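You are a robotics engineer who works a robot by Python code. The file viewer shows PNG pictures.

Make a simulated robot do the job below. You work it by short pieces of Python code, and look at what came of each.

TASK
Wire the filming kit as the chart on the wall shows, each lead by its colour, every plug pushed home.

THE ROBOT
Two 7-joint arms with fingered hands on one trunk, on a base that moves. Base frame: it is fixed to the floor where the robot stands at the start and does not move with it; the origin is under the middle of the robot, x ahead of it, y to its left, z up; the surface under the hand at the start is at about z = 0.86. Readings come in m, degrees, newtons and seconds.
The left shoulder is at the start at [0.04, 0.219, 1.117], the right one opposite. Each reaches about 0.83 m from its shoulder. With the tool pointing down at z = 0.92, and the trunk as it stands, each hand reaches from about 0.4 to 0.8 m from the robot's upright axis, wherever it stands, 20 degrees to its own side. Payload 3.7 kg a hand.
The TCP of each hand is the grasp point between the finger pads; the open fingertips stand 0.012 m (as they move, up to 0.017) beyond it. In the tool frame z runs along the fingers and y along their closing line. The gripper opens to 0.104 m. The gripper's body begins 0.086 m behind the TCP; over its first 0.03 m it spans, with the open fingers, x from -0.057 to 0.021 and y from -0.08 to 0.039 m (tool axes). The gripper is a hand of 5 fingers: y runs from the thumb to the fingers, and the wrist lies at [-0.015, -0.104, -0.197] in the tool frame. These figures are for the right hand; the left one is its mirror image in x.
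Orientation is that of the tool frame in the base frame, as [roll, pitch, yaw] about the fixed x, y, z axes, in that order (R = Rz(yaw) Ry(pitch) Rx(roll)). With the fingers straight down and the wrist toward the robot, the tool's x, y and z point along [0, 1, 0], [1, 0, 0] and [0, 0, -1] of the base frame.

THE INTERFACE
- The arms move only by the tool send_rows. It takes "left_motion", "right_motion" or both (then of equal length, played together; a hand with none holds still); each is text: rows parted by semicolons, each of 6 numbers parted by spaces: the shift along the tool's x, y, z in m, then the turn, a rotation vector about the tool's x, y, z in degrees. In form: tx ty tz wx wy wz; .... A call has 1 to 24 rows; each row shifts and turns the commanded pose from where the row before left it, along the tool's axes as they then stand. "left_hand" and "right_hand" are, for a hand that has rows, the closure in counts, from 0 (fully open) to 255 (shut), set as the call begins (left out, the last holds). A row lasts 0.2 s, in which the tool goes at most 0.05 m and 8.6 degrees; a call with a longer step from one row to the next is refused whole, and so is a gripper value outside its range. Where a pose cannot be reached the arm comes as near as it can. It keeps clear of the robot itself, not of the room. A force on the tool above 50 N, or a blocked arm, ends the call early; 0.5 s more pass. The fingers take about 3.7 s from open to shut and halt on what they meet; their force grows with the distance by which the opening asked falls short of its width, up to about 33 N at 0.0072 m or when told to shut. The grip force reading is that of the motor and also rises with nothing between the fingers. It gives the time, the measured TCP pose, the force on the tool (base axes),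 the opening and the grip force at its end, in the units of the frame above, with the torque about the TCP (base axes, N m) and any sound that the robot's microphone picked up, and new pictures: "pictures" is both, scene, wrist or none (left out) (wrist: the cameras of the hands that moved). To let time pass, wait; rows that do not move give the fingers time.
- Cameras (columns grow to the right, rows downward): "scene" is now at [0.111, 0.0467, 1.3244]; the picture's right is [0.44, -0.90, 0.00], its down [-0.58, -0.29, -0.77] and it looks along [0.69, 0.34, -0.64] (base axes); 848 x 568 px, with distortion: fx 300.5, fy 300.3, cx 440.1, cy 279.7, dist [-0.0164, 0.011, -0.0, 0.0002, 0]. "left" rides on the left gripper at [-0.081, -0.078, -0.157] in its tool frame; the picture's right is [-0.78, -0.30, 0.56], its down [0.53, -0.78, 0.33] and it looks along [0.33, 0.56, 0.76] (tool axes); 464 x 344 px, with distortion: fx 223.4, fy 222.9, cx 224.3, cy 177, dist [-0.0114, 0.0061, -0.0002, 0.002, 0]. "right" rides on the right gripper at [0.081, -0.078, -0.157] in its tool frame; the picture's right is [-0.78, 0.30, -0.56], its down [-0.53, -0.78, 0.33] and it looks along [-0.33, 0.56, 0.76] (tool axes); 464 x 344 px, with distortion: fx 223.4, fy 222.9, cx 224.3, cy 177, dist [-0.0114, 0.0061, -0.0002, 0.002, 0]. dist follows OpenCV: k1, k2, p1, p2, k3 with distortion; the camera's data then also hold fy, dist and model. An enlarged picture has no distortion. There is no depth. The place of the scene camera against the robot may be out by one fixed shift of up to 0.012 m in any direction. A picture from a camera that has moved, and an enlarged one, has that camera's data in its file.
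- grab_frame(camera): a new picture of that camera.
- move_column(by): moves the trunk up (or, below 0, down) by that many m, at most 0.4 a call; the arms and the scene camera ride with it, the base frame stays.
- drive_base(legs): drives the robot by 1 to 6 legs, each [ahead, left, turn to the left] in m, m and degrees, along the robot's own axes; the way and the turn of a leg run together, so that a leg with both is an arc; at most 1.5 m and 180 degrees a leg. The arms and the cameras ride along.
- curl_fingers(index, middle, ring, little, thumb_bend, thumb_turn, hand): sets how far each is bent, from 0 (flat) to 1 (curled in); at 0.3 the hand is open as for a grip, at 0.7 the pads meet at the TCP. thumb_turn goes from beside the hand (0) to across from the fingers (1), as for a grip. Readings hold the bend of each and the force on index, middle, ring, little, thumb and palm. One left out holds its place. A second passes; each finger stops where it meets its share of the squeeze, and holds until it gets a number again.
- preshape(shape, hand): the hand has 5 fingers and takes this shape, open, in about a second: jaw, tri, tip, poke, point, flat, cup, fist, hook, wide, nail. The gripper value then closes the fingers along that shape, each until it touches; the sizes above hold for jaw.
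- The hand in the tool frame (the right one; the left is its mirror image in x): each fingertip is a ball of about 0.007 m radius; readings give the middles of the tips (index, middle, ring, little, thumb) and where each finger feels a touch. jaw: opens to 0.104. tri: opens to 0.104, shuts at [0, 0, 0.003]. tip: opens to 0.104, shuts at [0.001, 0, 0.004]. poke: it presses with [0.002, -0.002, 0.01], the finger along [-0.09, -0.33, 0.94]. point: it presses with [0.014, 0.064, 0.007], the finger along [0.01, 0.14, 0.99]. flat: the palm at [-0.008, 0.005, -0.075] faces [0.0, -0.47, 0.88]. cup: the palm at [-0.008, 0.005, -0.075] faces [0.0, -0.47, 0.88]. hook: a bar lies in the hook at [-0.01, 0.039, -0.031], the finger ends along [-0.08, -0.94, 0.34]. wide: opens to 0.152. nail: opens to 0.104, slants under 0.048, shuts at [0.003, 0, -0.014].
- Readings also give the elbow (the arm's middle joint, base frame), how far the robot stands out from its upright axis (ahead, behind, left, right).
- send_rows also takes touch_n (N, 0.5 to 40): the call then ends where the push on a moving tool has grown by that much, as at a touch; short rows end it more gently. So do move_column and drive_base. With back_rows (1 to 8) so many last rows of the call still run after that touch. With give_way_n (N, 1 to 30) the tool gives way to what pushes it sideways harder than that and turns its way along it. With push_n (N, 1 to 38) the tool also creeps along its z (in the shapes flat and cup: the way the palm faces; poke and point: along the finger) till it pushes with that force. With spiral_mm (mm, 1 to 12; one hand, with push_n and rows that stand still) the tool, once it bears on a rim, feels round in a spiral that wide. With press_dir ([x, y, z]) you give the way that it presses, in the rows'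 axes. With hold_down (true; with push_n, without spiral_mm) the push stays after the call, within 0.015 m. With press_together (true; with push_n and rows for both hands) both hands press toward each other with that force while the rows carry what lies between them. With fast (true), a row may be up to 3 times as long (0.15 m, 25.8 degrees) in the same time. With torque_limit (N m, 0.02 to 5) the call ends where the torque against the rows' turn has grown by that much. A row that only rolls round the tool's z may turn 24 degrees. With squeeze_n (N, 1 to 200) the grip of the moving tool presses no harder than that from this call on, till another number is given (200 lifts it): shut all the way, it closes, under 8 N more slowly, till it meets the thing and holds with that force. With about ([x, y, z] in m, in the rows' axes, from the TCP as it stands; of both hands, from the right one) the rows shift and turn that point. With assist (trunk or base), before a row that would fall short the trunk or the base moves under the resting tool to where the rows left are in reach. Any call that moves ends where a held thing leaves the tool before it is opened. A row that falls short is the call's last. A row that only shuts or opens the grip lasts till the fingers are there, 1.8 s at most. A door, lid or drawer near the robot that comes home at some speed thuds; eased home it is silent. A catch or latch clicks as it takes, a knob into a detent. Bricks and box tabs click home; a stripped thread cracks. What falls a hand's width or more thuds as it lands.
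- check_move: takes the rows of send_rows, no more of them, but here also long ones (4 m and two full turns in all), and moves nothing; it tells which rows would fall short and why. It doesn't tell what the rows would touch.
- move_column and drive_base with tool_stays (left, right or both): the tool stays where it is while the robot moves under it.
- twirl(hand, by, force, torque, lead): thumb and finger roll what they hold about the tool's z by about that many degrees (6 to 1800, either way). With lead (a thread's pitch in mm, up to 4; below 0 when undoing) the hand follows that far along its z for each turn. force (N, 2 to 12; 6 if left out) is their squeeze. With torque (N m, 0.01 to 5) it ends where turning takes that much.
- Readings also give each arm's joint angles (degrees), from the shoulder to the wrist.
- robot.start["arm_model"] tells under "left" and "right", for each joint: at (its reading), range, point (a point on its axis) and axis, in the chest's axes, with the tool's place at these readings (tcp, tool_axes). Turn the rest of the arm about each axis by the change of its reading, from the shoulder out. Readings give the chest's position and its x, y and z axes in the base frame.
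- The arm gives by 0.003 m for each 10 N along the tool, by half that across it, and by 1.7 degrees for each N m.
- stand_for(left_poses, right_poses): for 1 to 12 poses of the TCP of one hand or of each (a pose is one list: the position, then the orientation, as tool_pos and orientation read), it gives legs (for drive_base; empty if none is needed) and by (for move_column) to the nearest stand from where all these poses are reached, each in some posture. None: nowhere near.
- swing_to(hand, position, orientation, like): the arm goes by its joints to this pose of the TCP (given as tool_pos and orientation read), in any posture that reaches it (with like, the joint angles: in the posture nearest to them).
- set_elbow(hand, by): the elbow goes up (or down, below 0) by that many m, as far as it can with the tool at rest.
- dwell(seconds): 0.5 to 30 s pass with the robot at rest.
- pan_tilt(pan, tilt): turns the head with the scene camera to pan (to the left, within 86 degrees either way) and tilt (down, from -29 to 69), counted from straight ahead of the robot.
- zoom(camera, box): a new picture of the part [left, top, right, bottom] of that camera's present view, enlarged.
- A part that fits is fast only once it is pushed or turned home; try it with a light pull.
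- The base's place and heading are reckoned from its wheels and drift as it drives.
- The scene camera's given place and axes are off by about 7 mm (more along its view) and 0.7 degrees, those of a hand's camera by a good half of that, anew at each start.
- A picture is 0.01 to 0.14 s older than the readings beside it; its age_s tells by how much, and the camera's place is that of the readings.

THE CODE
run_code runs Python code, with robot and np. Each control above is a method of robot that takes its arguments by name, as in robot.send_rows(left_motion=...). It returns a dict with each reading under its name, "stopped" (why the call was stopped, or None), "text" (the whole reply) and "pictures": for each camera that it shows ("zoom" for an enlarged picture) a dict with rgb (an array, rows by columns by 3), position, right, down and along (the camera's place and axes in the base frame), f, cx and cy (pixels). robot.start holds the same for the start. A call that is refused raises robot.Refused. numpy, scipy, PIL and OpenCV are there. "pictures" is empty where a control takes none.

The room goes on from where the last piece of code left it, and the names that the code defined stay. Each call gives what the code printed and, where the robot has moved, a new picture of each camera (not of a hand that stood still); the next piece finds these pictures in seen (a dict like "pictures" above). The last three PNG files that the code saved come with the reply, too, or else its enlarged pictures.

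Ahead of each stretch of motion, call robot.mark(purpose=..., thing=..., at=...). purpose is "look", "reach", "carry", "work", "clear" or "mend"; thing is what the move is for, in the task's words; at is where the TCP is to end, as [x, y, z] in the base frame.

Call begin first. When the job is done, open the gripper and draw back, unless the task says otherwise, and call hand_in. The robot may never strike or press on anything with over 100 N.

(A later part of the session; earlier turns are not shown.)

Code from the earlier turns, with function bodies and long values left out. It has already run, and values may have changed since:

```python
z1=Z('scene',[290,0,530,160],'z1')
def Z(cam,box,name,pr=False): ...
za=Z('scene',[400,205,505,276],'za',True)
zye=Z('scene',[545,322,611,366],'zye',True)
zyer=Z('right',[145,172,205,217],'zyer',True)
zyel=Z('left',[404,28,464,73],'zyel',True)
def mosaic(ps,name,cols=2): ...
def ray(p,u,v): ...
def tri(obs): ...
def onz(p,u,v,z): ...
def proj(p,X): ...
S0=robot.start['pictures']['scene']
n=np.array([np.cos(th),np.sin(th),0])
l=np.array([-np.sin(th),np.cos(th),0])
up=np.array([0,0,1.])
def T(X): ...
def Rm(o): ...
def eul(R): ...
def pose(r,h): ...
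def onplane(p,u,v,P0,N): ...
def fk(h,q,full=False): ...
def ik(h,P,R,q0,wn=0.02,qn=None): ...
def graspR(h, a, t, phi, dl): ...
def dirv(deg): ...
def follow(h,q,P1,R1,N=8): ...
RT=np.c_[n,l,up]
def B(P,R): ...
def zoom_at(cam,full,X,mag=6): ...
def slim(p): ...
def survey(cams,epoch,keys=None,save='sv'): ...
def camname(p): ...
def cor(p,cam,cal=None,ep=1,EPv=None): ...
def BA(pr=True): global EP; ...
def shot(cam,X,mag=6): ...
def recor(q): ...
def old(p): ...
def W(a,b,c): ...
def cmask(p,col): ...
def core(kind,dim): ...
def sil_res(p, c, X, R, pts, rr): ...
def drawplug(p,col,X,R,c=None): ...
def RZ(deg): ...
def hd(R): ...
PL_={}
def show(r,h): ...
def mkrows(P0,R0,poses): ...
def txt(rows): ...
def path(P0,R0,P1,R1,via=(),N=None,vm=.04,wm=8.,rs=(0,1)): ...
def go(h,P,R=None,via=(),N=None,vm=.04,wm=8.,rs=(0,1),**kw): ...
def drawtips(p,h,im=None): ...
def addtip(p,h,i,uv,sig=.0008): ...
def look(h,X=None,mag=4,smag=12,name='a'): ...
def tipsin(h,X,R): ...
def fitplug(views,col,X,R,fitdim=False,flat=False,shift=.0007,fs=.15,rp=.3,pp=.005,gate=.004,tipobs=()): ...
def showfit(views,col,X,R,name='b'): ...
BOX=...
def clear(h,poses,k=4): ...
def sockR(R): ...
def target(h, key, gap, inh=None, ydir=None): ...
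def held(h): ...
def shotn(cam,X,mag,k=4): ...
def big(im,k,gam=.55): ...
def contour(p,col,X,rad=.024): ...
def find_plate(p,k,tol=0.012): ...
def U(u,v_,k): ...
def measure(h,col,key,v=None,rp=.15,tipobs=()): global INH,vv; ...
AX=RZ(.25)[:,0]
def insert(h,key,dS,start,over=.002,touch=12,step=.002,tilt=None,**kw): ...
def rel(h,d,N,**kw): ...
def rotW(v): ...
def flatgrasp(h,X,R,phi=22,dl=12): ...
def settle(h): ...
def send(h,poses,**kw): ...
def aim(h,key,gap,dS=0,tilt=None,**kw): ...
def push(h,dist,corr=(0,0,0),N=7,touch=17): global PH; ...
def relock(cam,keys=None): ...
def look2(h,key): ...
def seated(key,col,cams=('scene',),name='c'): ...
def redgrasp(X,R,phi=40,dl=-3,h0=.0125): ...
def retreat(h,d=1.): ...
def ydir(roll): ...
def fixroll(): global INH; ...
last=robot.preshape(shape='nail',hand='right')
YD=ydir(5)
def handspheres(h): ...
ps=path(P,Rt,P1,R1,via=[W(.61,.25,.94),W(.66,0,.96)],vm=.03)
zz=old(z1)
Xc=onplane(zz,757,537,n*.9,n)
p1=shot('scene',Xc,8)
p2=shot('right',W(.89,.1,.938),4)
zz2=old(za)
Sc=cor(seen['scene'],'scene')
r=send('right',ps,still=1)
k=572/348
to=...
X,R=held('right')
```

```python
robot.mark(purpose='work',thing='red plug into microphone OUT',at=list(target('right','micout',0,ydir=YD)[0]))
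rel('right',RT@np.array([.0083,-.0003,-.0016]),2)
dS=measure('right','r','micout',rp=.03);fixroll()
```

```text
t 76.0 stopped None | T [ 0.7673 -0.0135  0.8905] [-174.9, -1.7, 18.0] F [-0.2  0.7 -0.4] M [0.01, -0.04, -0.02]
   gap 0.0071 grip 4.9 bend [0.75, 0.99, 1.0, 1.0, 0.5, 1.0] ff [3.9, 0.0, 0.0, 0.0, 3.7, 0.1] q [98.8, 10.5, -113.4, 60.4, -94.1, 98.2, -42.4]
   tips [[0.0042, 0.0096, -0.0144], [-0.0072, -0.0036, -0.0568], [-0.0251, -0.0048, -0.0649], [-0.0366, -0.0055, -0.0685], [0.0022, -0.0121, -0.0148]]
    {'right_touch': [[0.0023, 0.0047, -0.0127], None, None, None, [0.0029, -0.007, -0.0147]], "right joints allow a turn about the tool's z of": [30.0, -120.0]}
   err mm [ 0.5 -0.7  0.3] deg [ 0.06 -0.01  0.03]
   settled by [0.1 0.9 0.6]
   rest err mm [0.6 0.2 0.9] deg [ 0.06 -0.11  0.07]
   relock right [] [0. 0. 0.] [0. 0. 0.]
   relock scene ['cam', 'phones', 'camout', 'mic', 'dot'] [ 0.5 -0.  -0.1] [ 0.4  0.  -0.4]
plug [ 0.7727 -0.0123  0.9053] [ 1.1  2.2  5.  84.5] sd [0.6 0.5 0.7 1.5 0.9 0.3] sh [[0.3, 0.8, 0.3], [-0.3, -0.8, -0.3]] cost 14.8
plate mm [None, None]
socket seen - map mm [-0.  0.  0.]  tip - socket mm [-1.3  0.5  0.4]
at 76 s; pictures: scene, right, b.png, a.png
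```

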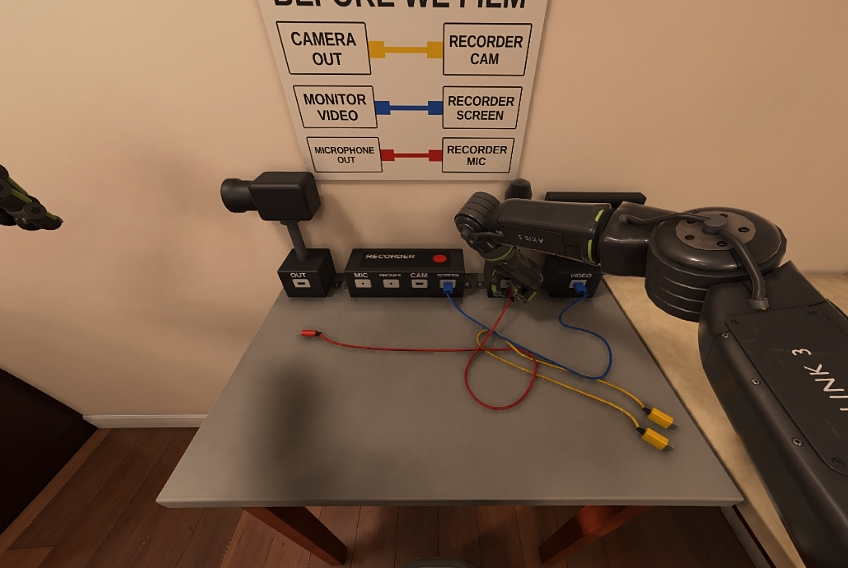

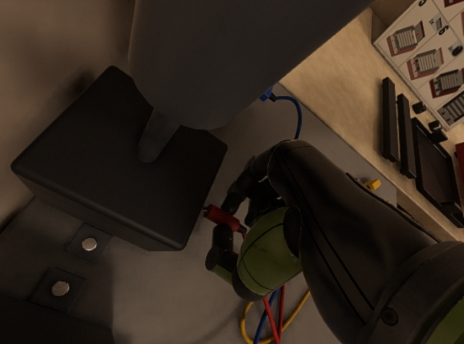

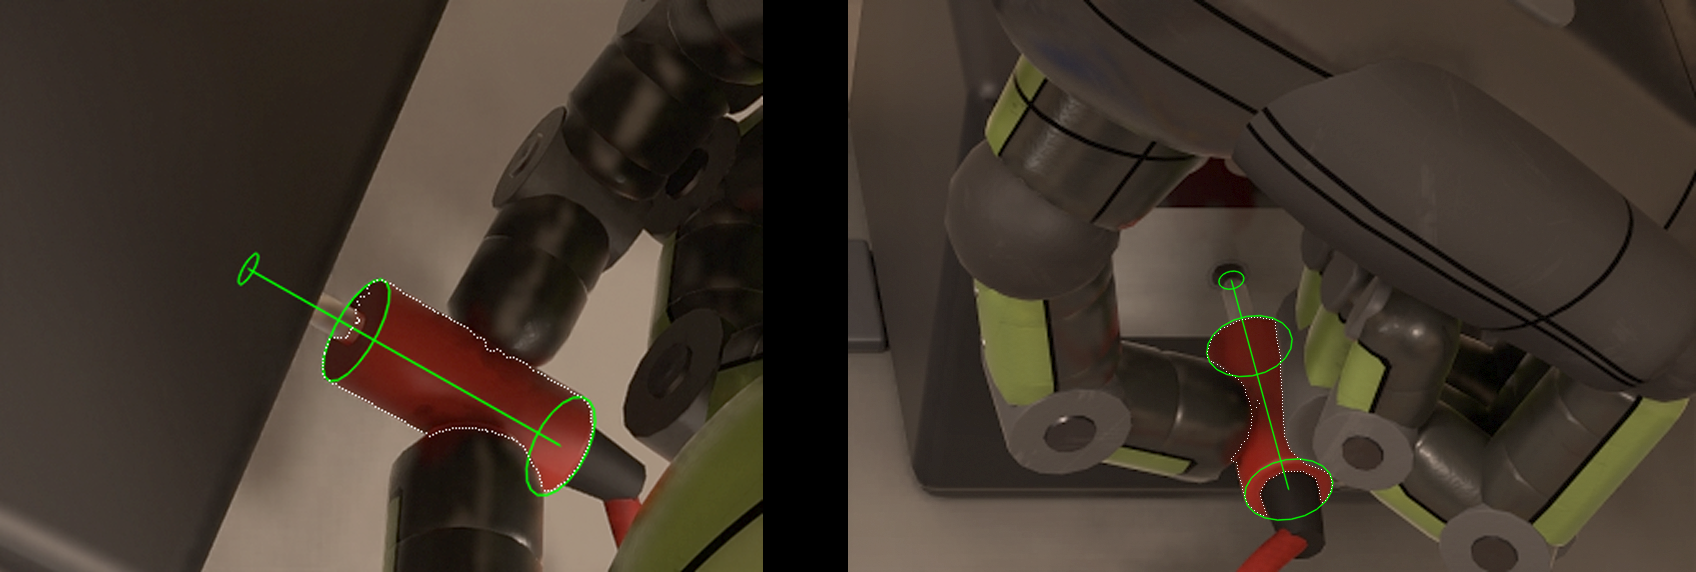

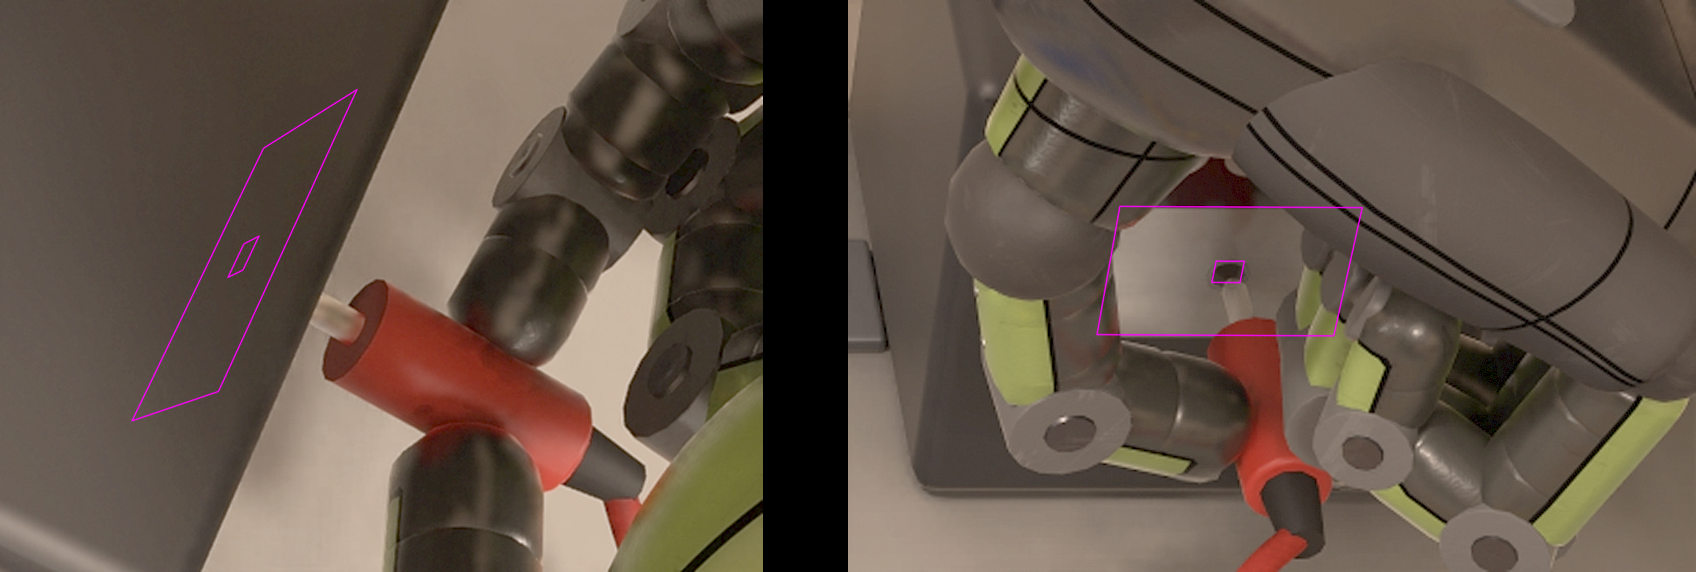

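```python
rel('right',AX*.0085,4,touch_n=4.5)
dS=measure('right','r','micout',rp=.05);fixroll()
```

```text
t 77.2 stopped None | T [ 0.7753 -0.0138  0.8906] [-174.9, -1.7, 18.0] F [-4.6 -0.8  0.7] M [0.01, -0.08, -0.01]
   gap 0.007 grip 5.0 bend [0.75, 0.99, 1.0, 1.0, 0.5, 1.0] ff [4.0, 0.1, 0.0, 0.0, 3.8, 0.0] q [98.2, 9.2, -113.5, 56.9, -94.3, 97.9, -44.4]
   tips [[0.0034, 0.0088, -0.014], [-0.0072, -0.0036, -0.0568], [-0.0251, -0.0048, -0.0649], [-0.0366, -0.0055, -0.0685], [0.0022, -0.0121, -0.0148]]
    {'right_touch': [[0.0024, 0.0038, -0.0129], None, None, None, [0.0016, -0.0068, -0.0136]], "right joints allow a turn about the tool's z of": [30.0, -120.0]}
   err mm [-0.6 -1.3 -0.5] deg [ 0.    0.1  -0.04]
   settled by [-1.3  1.4 -0.8]
   rest err mm [-1.9  0.1 -1.3] deg [ 0.08  0.1  -0.11]
   relock right [] [0. 0. 0.] [0. 0. 0.]
   relock scene ['cam', 'phones', 'camout', 'mic', 'dot'] [ 0.5 -0.1 -0. ] [ 0.4  0.  -0.3]
plug [ 0.7781 -0.0125  0.9041] [ 2.7  4.6  4.1 83.8] sd [0.6 0.5 0.7 2.2 1.2 0.5] sh [[-0.2, 0.7, -0.2], [0.2, -0.7, 0.2]] cost 14.1
plate mm [None, None]
socket seen - map mm [-0. -0.  0.]  tip - socket mm [4.  1.1 0.4]
at 77 s; pictures: scene, right, b.png, a.png
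```

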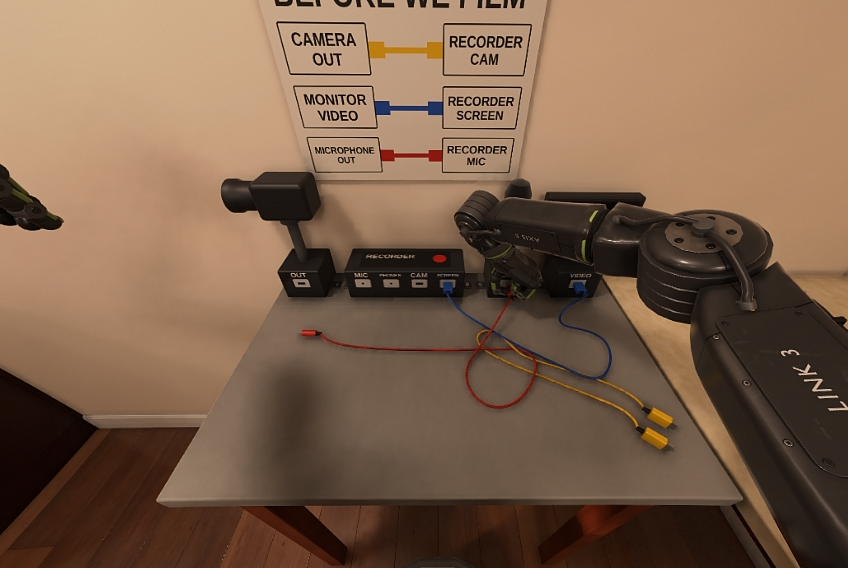

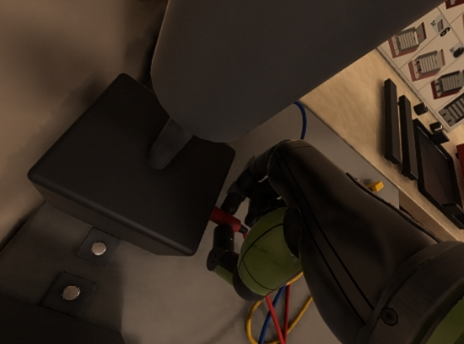

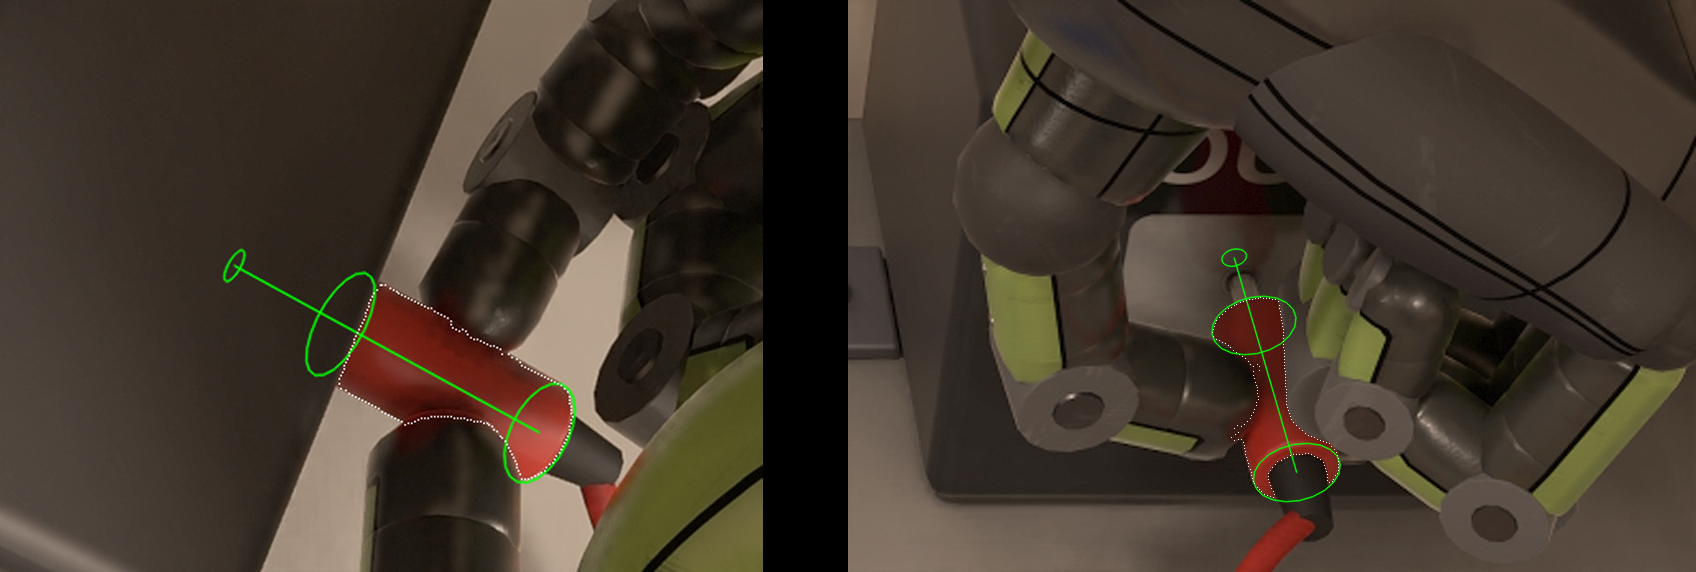

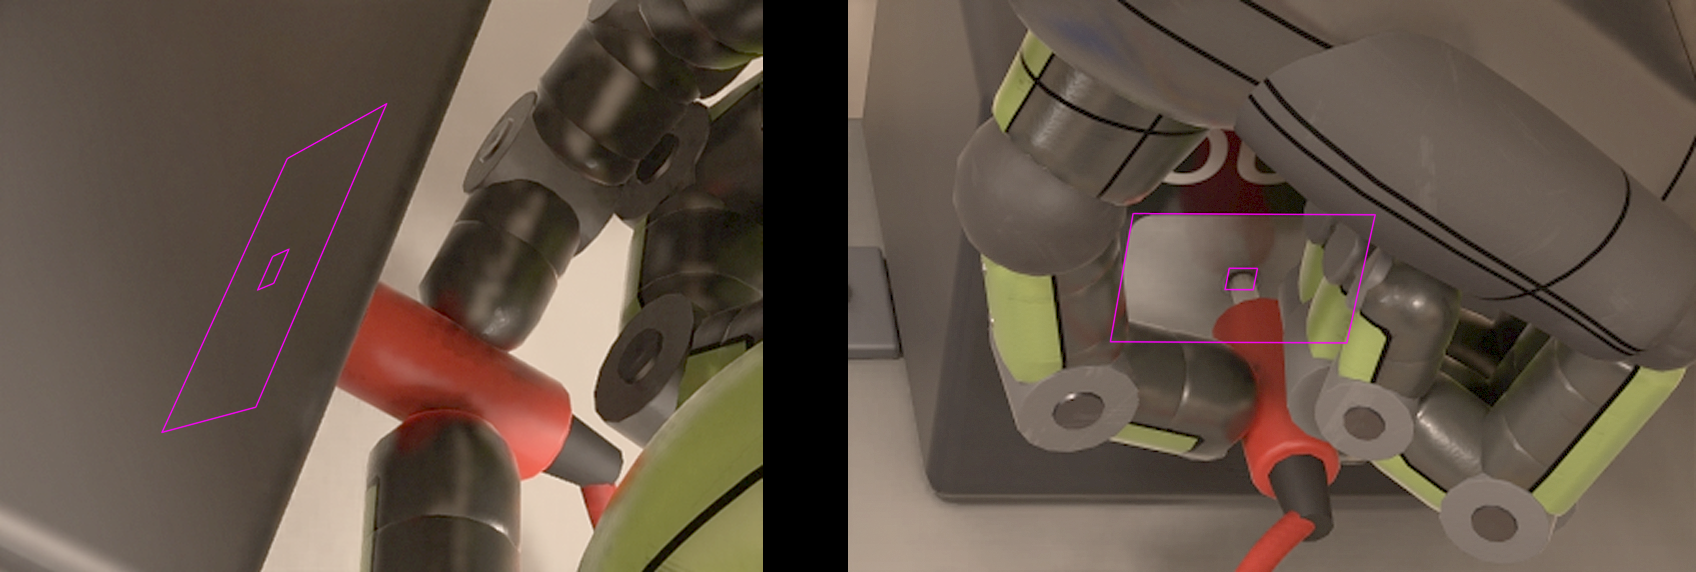

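```python
P,Rt=pose(last,'right');P=P+up*.0013+l*.0005
send('right',[(P,Rt)]*3+[(P+AX*s,Rt) for s in(.002,.005,.008,.010)],hand=255,squeeze_n=15,touch_n=8)
dS=measure('right','r','micout',rp=.05);fixroll()
```

```text
t 79.2 stopped stopped in row 7 (right hand): the force on the tool changed by as much as was asked; the commanded pose now lies on the row's line, as far along as the tool got | T [ 0.7809 -0.0131  0.8912] [-175.0, -1.5, 18.0] F [-3.4  1.9  1.6] M [0.03, -0.07, 0.05]
   gap 0.0051 grip 14.6 bend [0.75, 1.0, 1.0, 1.0, 0.5, 1.0] ff [15.1, 0.0, 0.0, 0.0, 14.7, 0.1] q [97.9, 8.1, -113.5, 54.3, -94.3, 98.0, -45.9]
   tips [[0.004, 0.0085, -0.0139], [-0.0084, -0.0034, -0.0584], [-0.0248, -0.0041, -0.0657], [-0.0371, -0.0051, -0.0696], [0.0026, -0.012, -0.0147]]
    {'right_touch': [[0.0009, 0.0032, -0.0111], None, None, None, [0.0024, -0.0079, -0.0132]], "right joints allow a turn about the tool's z of": [30.0, -120.0], 'stopped in row 7 (right hand)': "the force on the tool changed by as much as was asked; the commanded pose now lies on the row's line, as far along as the tool got"}
   err mm [-3.1 -1.2  0.1] deg [-0.18  0.2   0.06]
   settled by [-1.1  1.   1.7]
   rest err mm [-4.2 -0.1  1.8] deg [-0.16  0.1   0.1 ]
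   relock right [] [0. 0. 0.] [0. 0. 0.]
   relock scene ['cam', 'phones', 'camout', 'mic', 'dot'] [ 0.6 -0.  -0.1] [ 0.3  0.  -0.3]
plug [ 0.7827 -0.0113  0.9056] [ 0.2  4.7  4.8 83.3] sd [0.7 0.6 0.8 2.5 2.2 1. ] sh [[0.0, 0.1, 0.0], [-0.0, -0.1, -0.0]] cost 13.8
plate mm [None, None]
socket seen - map mm [0. 0. 0.]  tip - socket mm [8.5 1.  1.9]
at 79 s; pictures: scene, right, b.png, a.png
```

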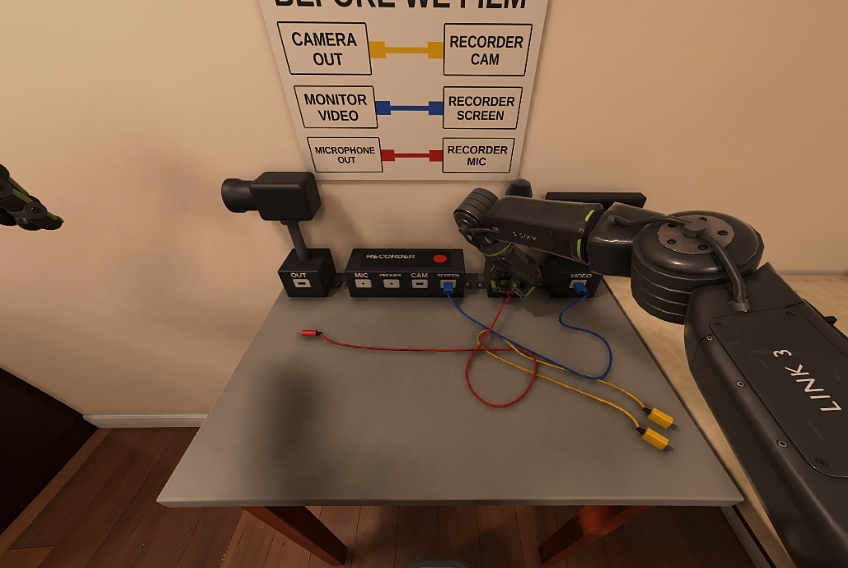

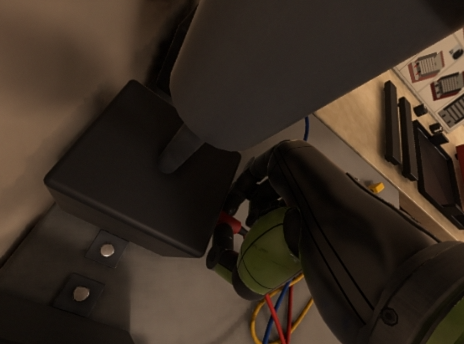

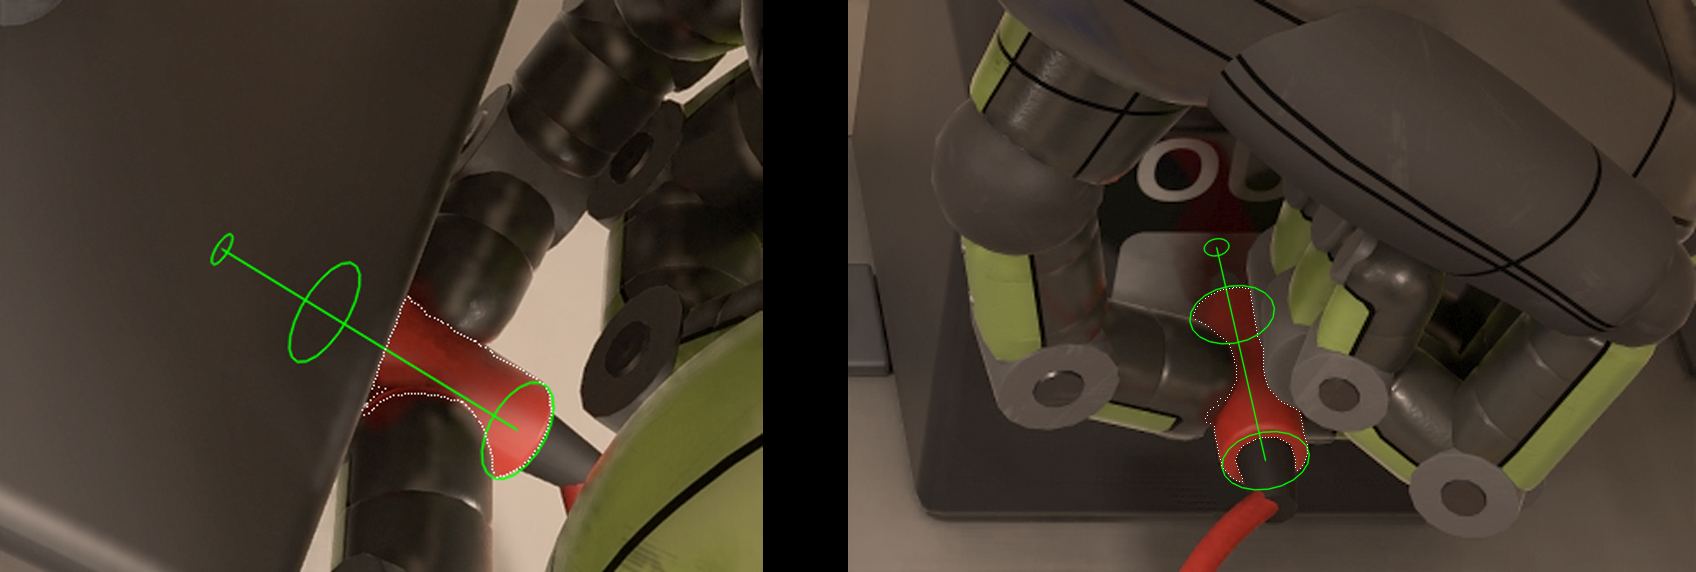

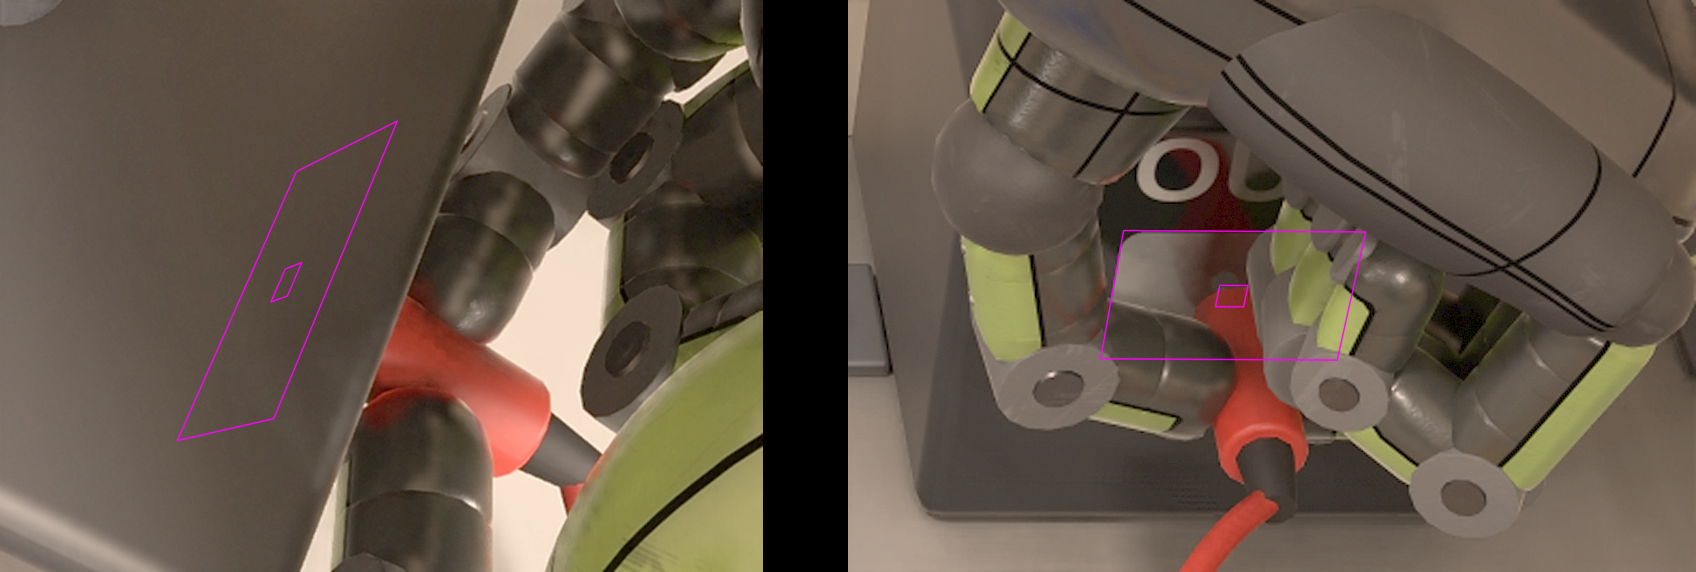

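```python
P,Rt=pose(last,'right');P=P+up*.0009+l*.0003
send('right',[(P,Rt)]*2+[(P+AX*s,Rt) for s in(.003,.006,.009,.0115)],hand=255,squeeze_n=22,touch_n=16)
dS=measure('right','r','micout',rp=.05);fixroll()
```

```text
t 81.0 stopped None | T [ 0.7859 -0.0125  0.8938] [-174.9, -1.4, 17.9] F [-13.7  -1.1   0.4] M [0.07, -0.22, 0.0]
   gap 0.0048 grip 21.5 bend [0.75, 1.0, 1.0, 1.0, 0.5, 1.0] ff [20.7, 0.0, 0.0, 0.1, 18.4, 0.1] q [97.1, 6.2, -113.5, 49.7, -94.4, 97.9, -48.6]
   tips [[0.0036, 0.0097, -0.0132], [-0.0084, -0.0034, -0.0584], [-0.0248, -0.0041, -0.0657], [-0.0371, -0.0051, -0.0696], [0.0007, -0.0112, -0.0155]]
    {'right_touch': [[0.002, 0.0042, -0.0108], None, None, None, [0.0013, -0.0068, -0.0126]], "right joints allow a turn about the tool's z of": [20.0, -120.0], 'heard': 'snap'}
   err mm [-5.4 -0.8  0. ] deg [ 0.08  0.2  -0.13]
   settled by [ 1.  -0.3 -0.8]
   rest err mm [-4.3 -1.2 -0.8] deg [-0.07  0.15 -0.2 ]
   relock right [] [0. 0. 0.] [0. 0. 0.]
   relock scene ['cam', 'phones', 'camout', 'mic', 'dot'] [ 0.4 -0.1  0.1] [ 0.5  0.  -0.4]
plug [ 0.7878 -0.0126  0.9053] [ 1.9  5.2  3.4 83.8] sd [0.6 0.6 0.7 2.3 1.6 0.8] sh [[0.1, -0.1, 0.1], [-0.1, 0.1, -0.1]] cost 12.7
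plate mm [None, None]
socket seen - map mm [-0. -0. -0.]  tip - socket mm [13.7  0.5  1.9]
at 81 s; pictures: scene, right, b.png, a.png
```

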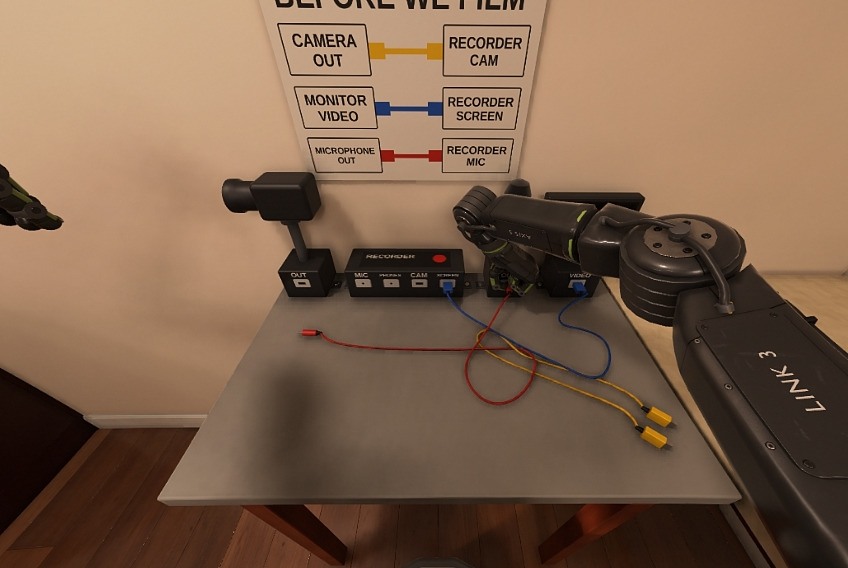

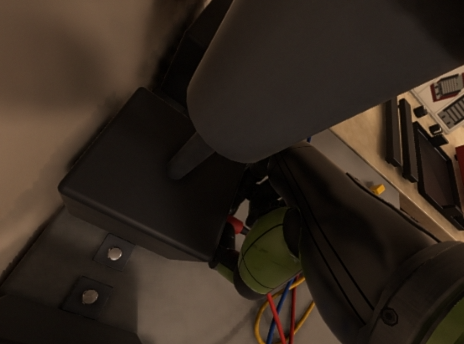

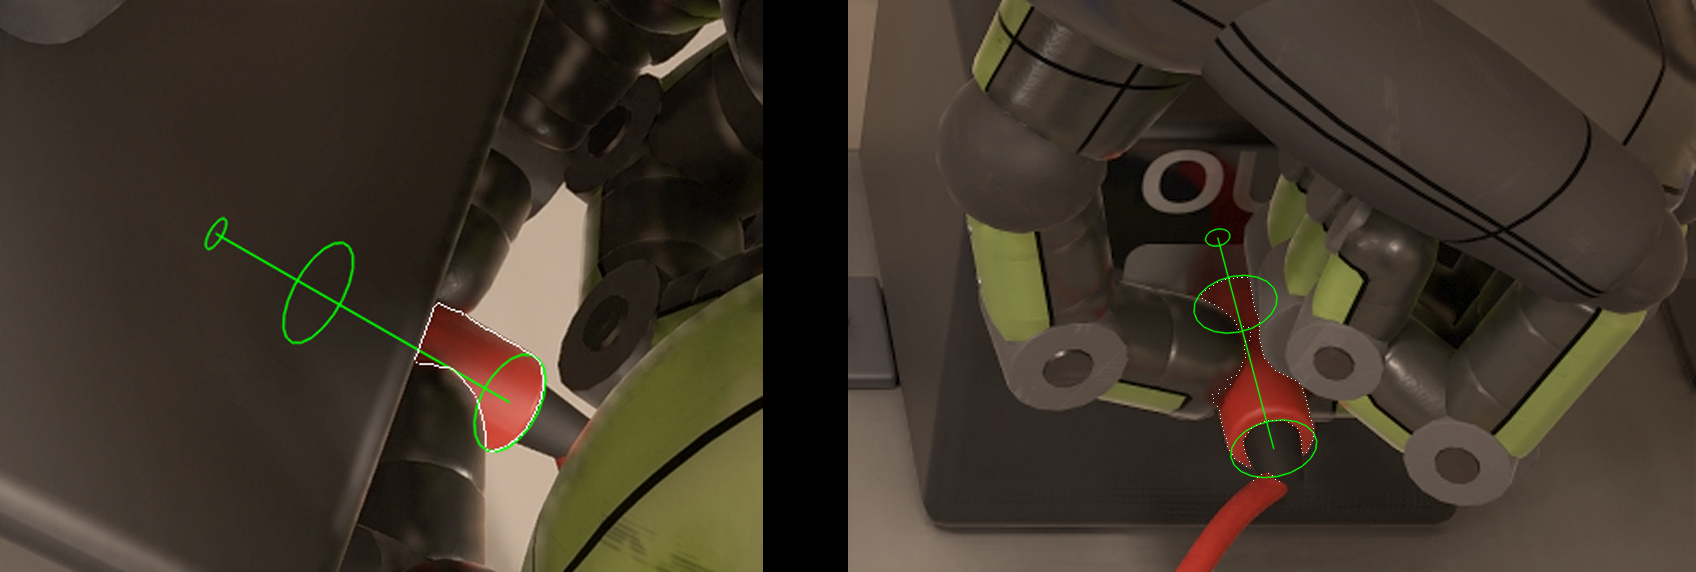

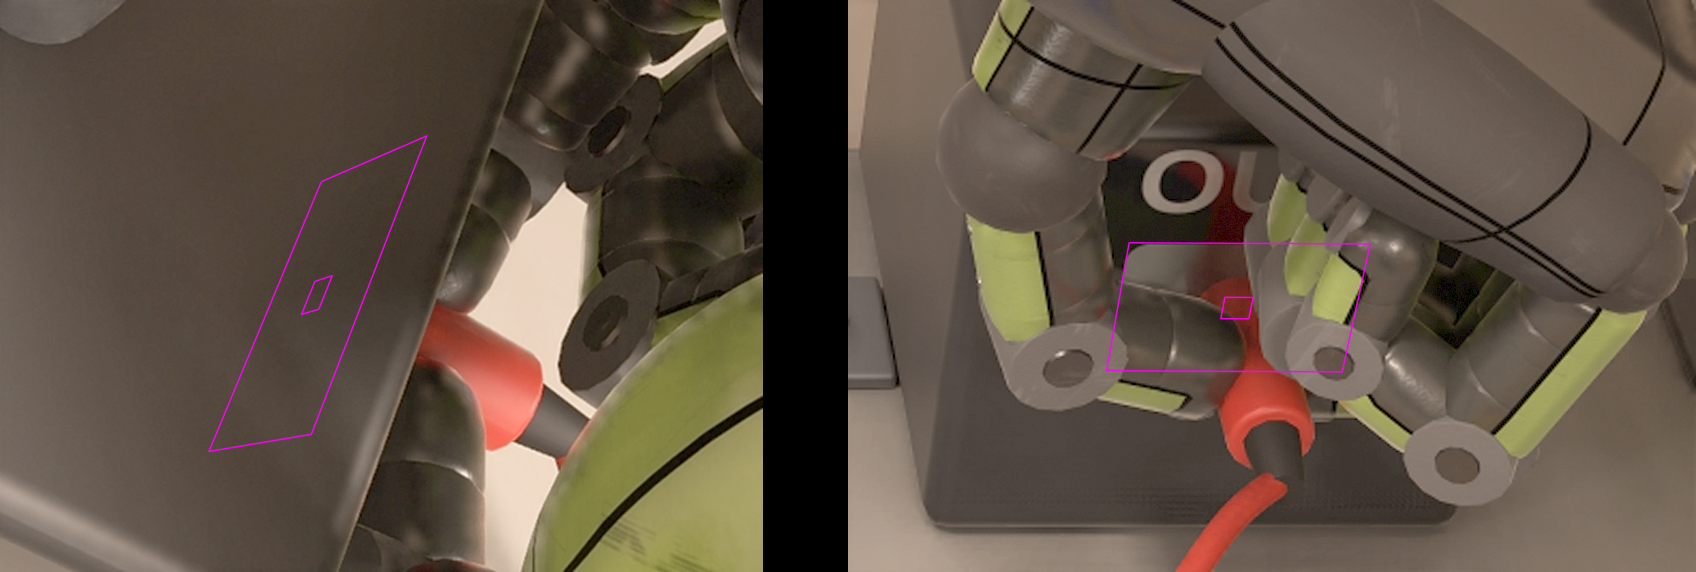

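```python
rel('right',-AX*.0092,3,still=2)
dS=measure('right','r','micout',rp=.05)
P,Rt=pose(last,'right')
robot.mark(purpose='clear',thing='red plug in microphone OUT',at=list(P+up*.06-n*.06))
send('right',[],hand=199,still=1)
```

```text
t 82.0 stopped None | T [ 0.7848 -0.0121  0.8936] [-175.1, -1.5, 18.0] F [1.6 0.6 0.2] M [0.01, -0.03, 0.06]
   gap 0.0048 grip 21.9 bend [0.75, 1.0, 1.0, 1.0, 0.5, 1.0] ff [21.0, 0.1, 0.0, 0.1, 19.1, 0.0] q [97.8, 7.6, -113.4, 53.1, -94.4, 98.0, -46.7]
   tips [[0.0036, 0.0097, -0.0132], [-0.0084, -0.0034, -0.0584], [-0.0248, -0.0041, -0.0657], [-0.0371, -0.0051, -0.0696], [0.003, -0.0116, -0.0156]]
    {'left_mean force': [0.16, -0.17, -0.03], 'right_mean force': [0.49, 0.12, 0.32], 'right_touch': [[0.0015, 0.0043, -0.0113], None, None, None, [0.0034, -0.007, -0.0132]], "right joints allow a turn about the tool's z of": [20.0, -120.0]}
   err mm [7.  0.8 0.6] deg [-0.05 -0.05  0.17]
   settled by [-0.1  0.4 -0.4]
   rest err mm [6.9 1.1 0.2] deg [ 0.07 -0.31  0.16]
   relock right [] [0. 0. 0.] [0. 0. 0.]
   relock scene ['cam', 'phones', 'camout', 'mic', 'dot'] [ 0.5  0.  -0.1] [ 0.4  0.1 -0.3]
plug [ 0.7874 -0.0116  0.9052] [ 3.4  7.9  3.7 81.3] sd [0.6 0.6 0.8 2.3 1.6 0.9] sh [[0.1, 0.1, -0.0], [-0.1, -0.1, 0.0]] cost 14.7
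plate mm [None, None]
socket seen - map mm [0. 0. 0.]  tip - socket mm [13.   2.2  3. ]
t 83.3 stopped None | T [ 0.7829 -0.0121  0.8931] [-175.0, -1.3, 17.9] F [0.9 0.3 0.5] M [0.02, -0.03, 0.0]
   gap 0.024 grip 0.1 bend [0.72, 0.93, 0.95, 0.97, 0.5, 1.0] ff [0.1, 0.0, 0.1, 0.0, 0.0, 0.0] q [97.8, 7.6, -113.4, 53.0, -94.3, 98.1, -46.7]
   tips [[0.0021, 0.0189, -0.0144], [-0.0082, -0.0043, -0.0469], [-0.0251, -0.0069, -0.0559], [-0.0374, -0.007, -0.0634], [0.0032, -0.019, -0.0154]]
    {'left_mean force': [-0.24, 0.07, 0.09], 'right_mean force': [0.64, -0.01, 0.5], "right joints allow a turn about the tool's z of": [20.0, -120.0]}
   settled by [-1.1 -1.2 -1.2]
at 83 s; pictures: scene, right, b.png, a.png
```

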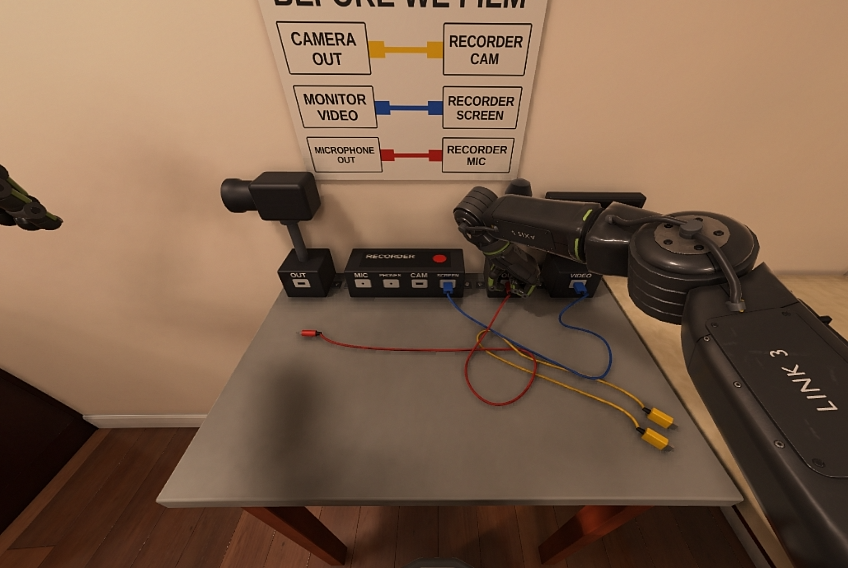

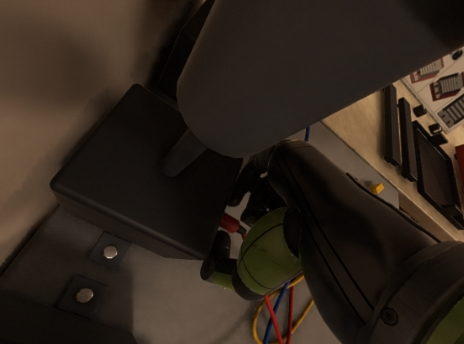

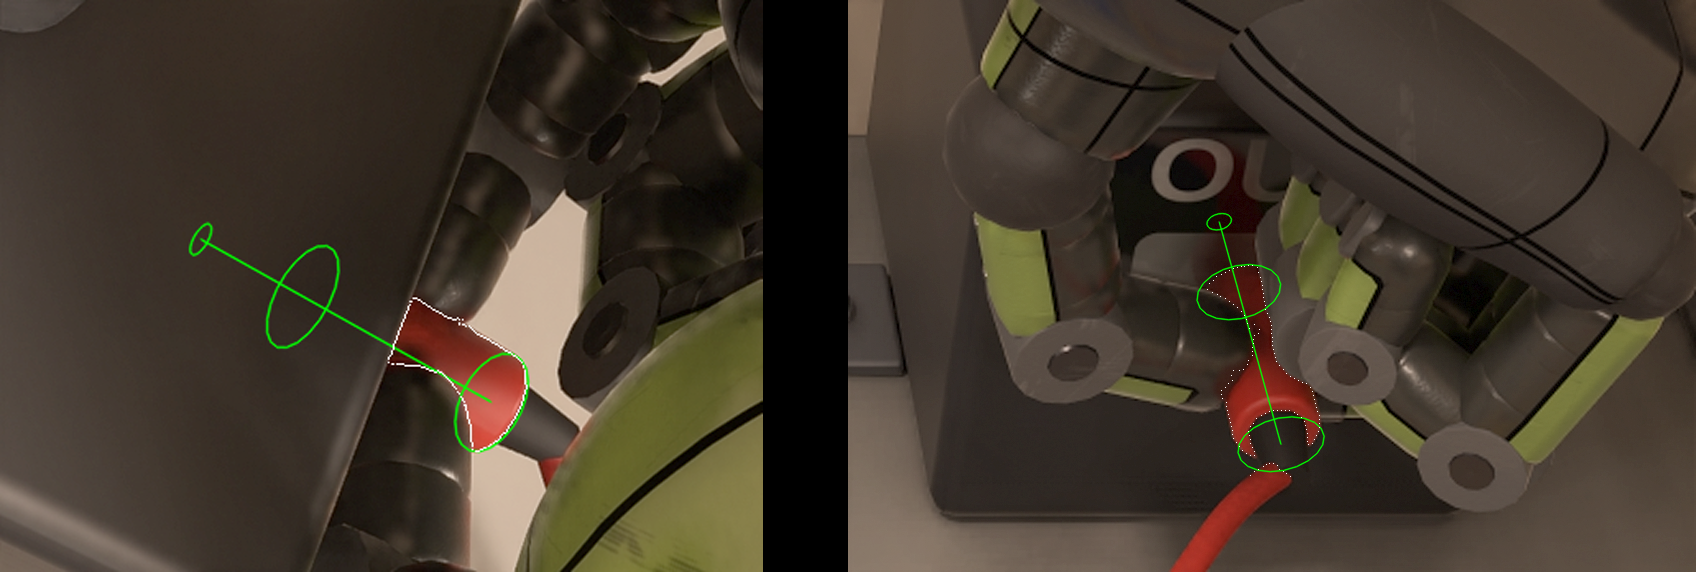

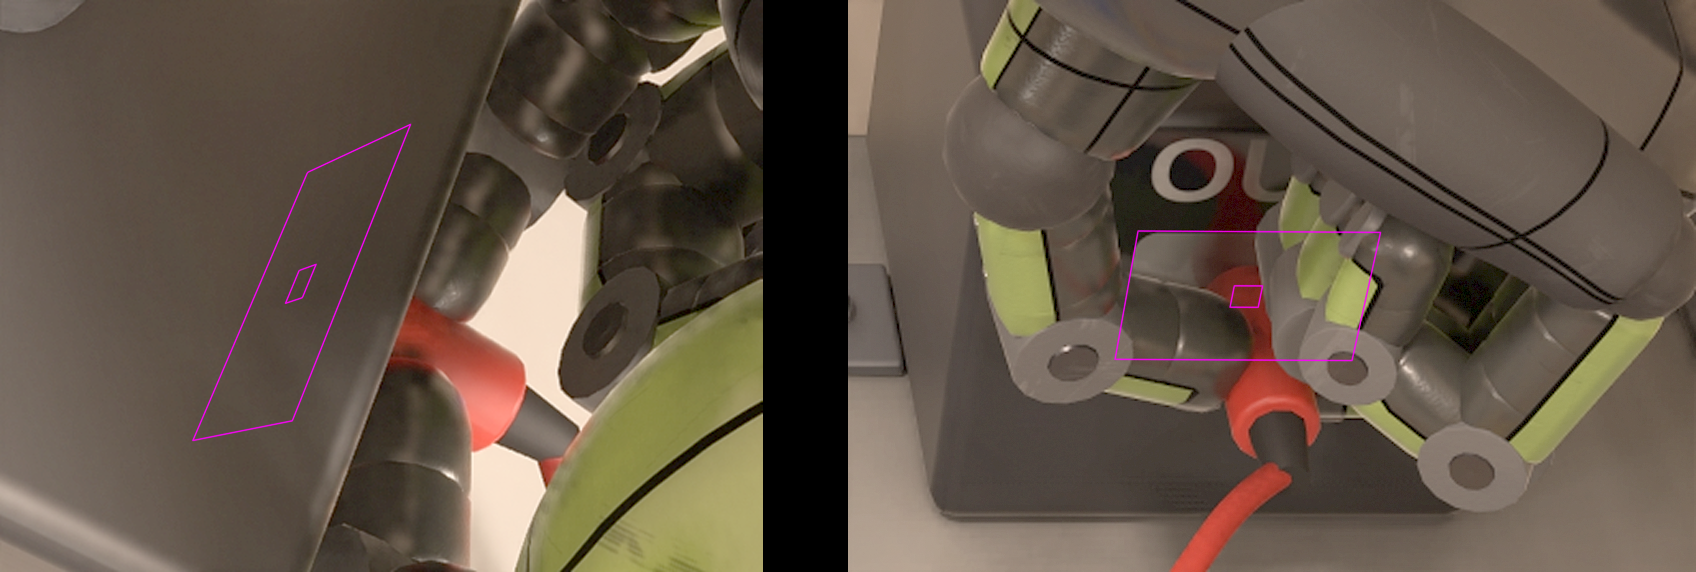

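```python
vy=[relock('scene')(shotn('scene',W(.505,-.195,.87),10,2))]+[old(zye),old(zyer),old(zyel)]
for k in('yA','yB'):
    PL_[k]=fitplug(vy,'y',*PL_[k],gate=.006);print(k,T(PL_[k][0]),hd(PL_[k][1]),fitplug.sd,(fitplug.sh*1000).round(1).tolist())
Pg,Rg=flatgrasp('left',*PL_['yA'],phi=24,dl=11);print(T(Pg),RT.T@Rg)
P,Rt=pose(last,'right')
RP=graspR('right',RZ(10)[:,0],-ydir(65),25,0);PP=W(.66,-.30,1.04)
pr=path(P,Rt,PP,RP,via=[P+up*.06-n*.04,W(.58,.02,.99)],rs=(.25,1));clear('right',pr);send('right',pr,check=True)
Pl,Rl=pose(last,'left')
pl=path(Pl,Rl,Pg+up*.035,Rg,via=[W(.62,.25,1.05),Pg+up*.12]);send('left',pl,check=True)
def IKb(h,P,R,q):
    c=np.array(last['chest position']);Rc_=np.array(last['chest axes']).T
    q,e=ik(h,Rc_.T@(P-c),Rc_.T@R,q);pts=fk(h,q,True)[2];print(h,q.round(),round(e,1),'elbow',T(c+Rc_@pts[3]),'wrist',T(c+Rc_@pts[5]));return q
IKb('right',PP,RP,last['right_joint angles']);qL=IKb('left',Pg+up*.035,Rg,[79,-12,-98,80,-135,39,-94])
```

```text
relock scene ['cam', 'phones', 'camout', 'mic', 'dot'] [ 0.5 -0.1 -0.1] [ 0.3  0.  -0.4]
yA [ 0.5206 -0.2091  0.8698] [-130.     0.2   -0.4   89.6] [0.7 0.5 1.  0.4 0.4 0.3] [[0.4, 0.0, 0.2], [0.1, 0.0, 0.1], [-0.4, -0.4, -0.0], [-0.0, 0.2, -0.3]]
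yB [ 0.4896 -0.1834  0.8699] [-129.8    0.1   -0.4   89.6] [0.7 0.5 1.  0.4 0.4 0.3] [[0.4, 0.1, 0.2], [0.0, -0.1, 0.1], [-0.4, -0.3, -0.0], [-0.0, 0.2, -0.2]]
[ 0.5229 -0.2065  0.8746] [[ 0.5875  0.8016 -0.1106]
 [ 0.6996 -0.5718 -0.4285]
 [-0.4067  0.1743 -0.8968]]
clearance [(('index', 'micb'), (0.0192, 0)), (('cam', 'mic'), (0.0208, 2)), (('thumb', 'micb'), (0.0219, 0)), (('cam', 'wall'), (0.0245, 0))]
13 every row is in reach
right fingertips at the last pose, as now bent (base frame): [[0.727, -0.099, 1.029], [0.714, -0.123, 1.061], [0.696, -0.131, 1.064], [0.685, -0.139, 1.065], [0.721, -0.086, 1.064]]
21 left hand would fall short: row 11, 12, 13, 14, 15, 16, 17, 18, 19, 20 (row 11: joint 2 at its end (1 is at the shoulder); short by 0.022 m and 1.0 degrees; another posture of the arm reaches the last pose; with assist the robot looks for a place from which the rows are in reach)
left fingertips at the last pose, as now bent (base frame): [[0.612, -0.058, 0.92], [0.618, -0.045, 0.913], [0.625, -0.029, 0.909], [0.627, -0.007, 0.92], [0.504, -0.018, 0.898]]
right [107.  78. -95.  74. -61.  87. -81.] 0.0 elbow [ 0.3002 -0.3881  1.1448] wrist [ 0.5842 -0.4282  1.2069]
left [  84.  -18.  -96.   83. -139.   50.  -89.] 0.0 elbow [0.5125 0.2375 1.089 ] wrist [ 0.4699 -0.0517  1.062 ]
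at 83 s; pictures: scene, 1040_zoom.png, 1042_zoom.png, 1044_zoom.png
```

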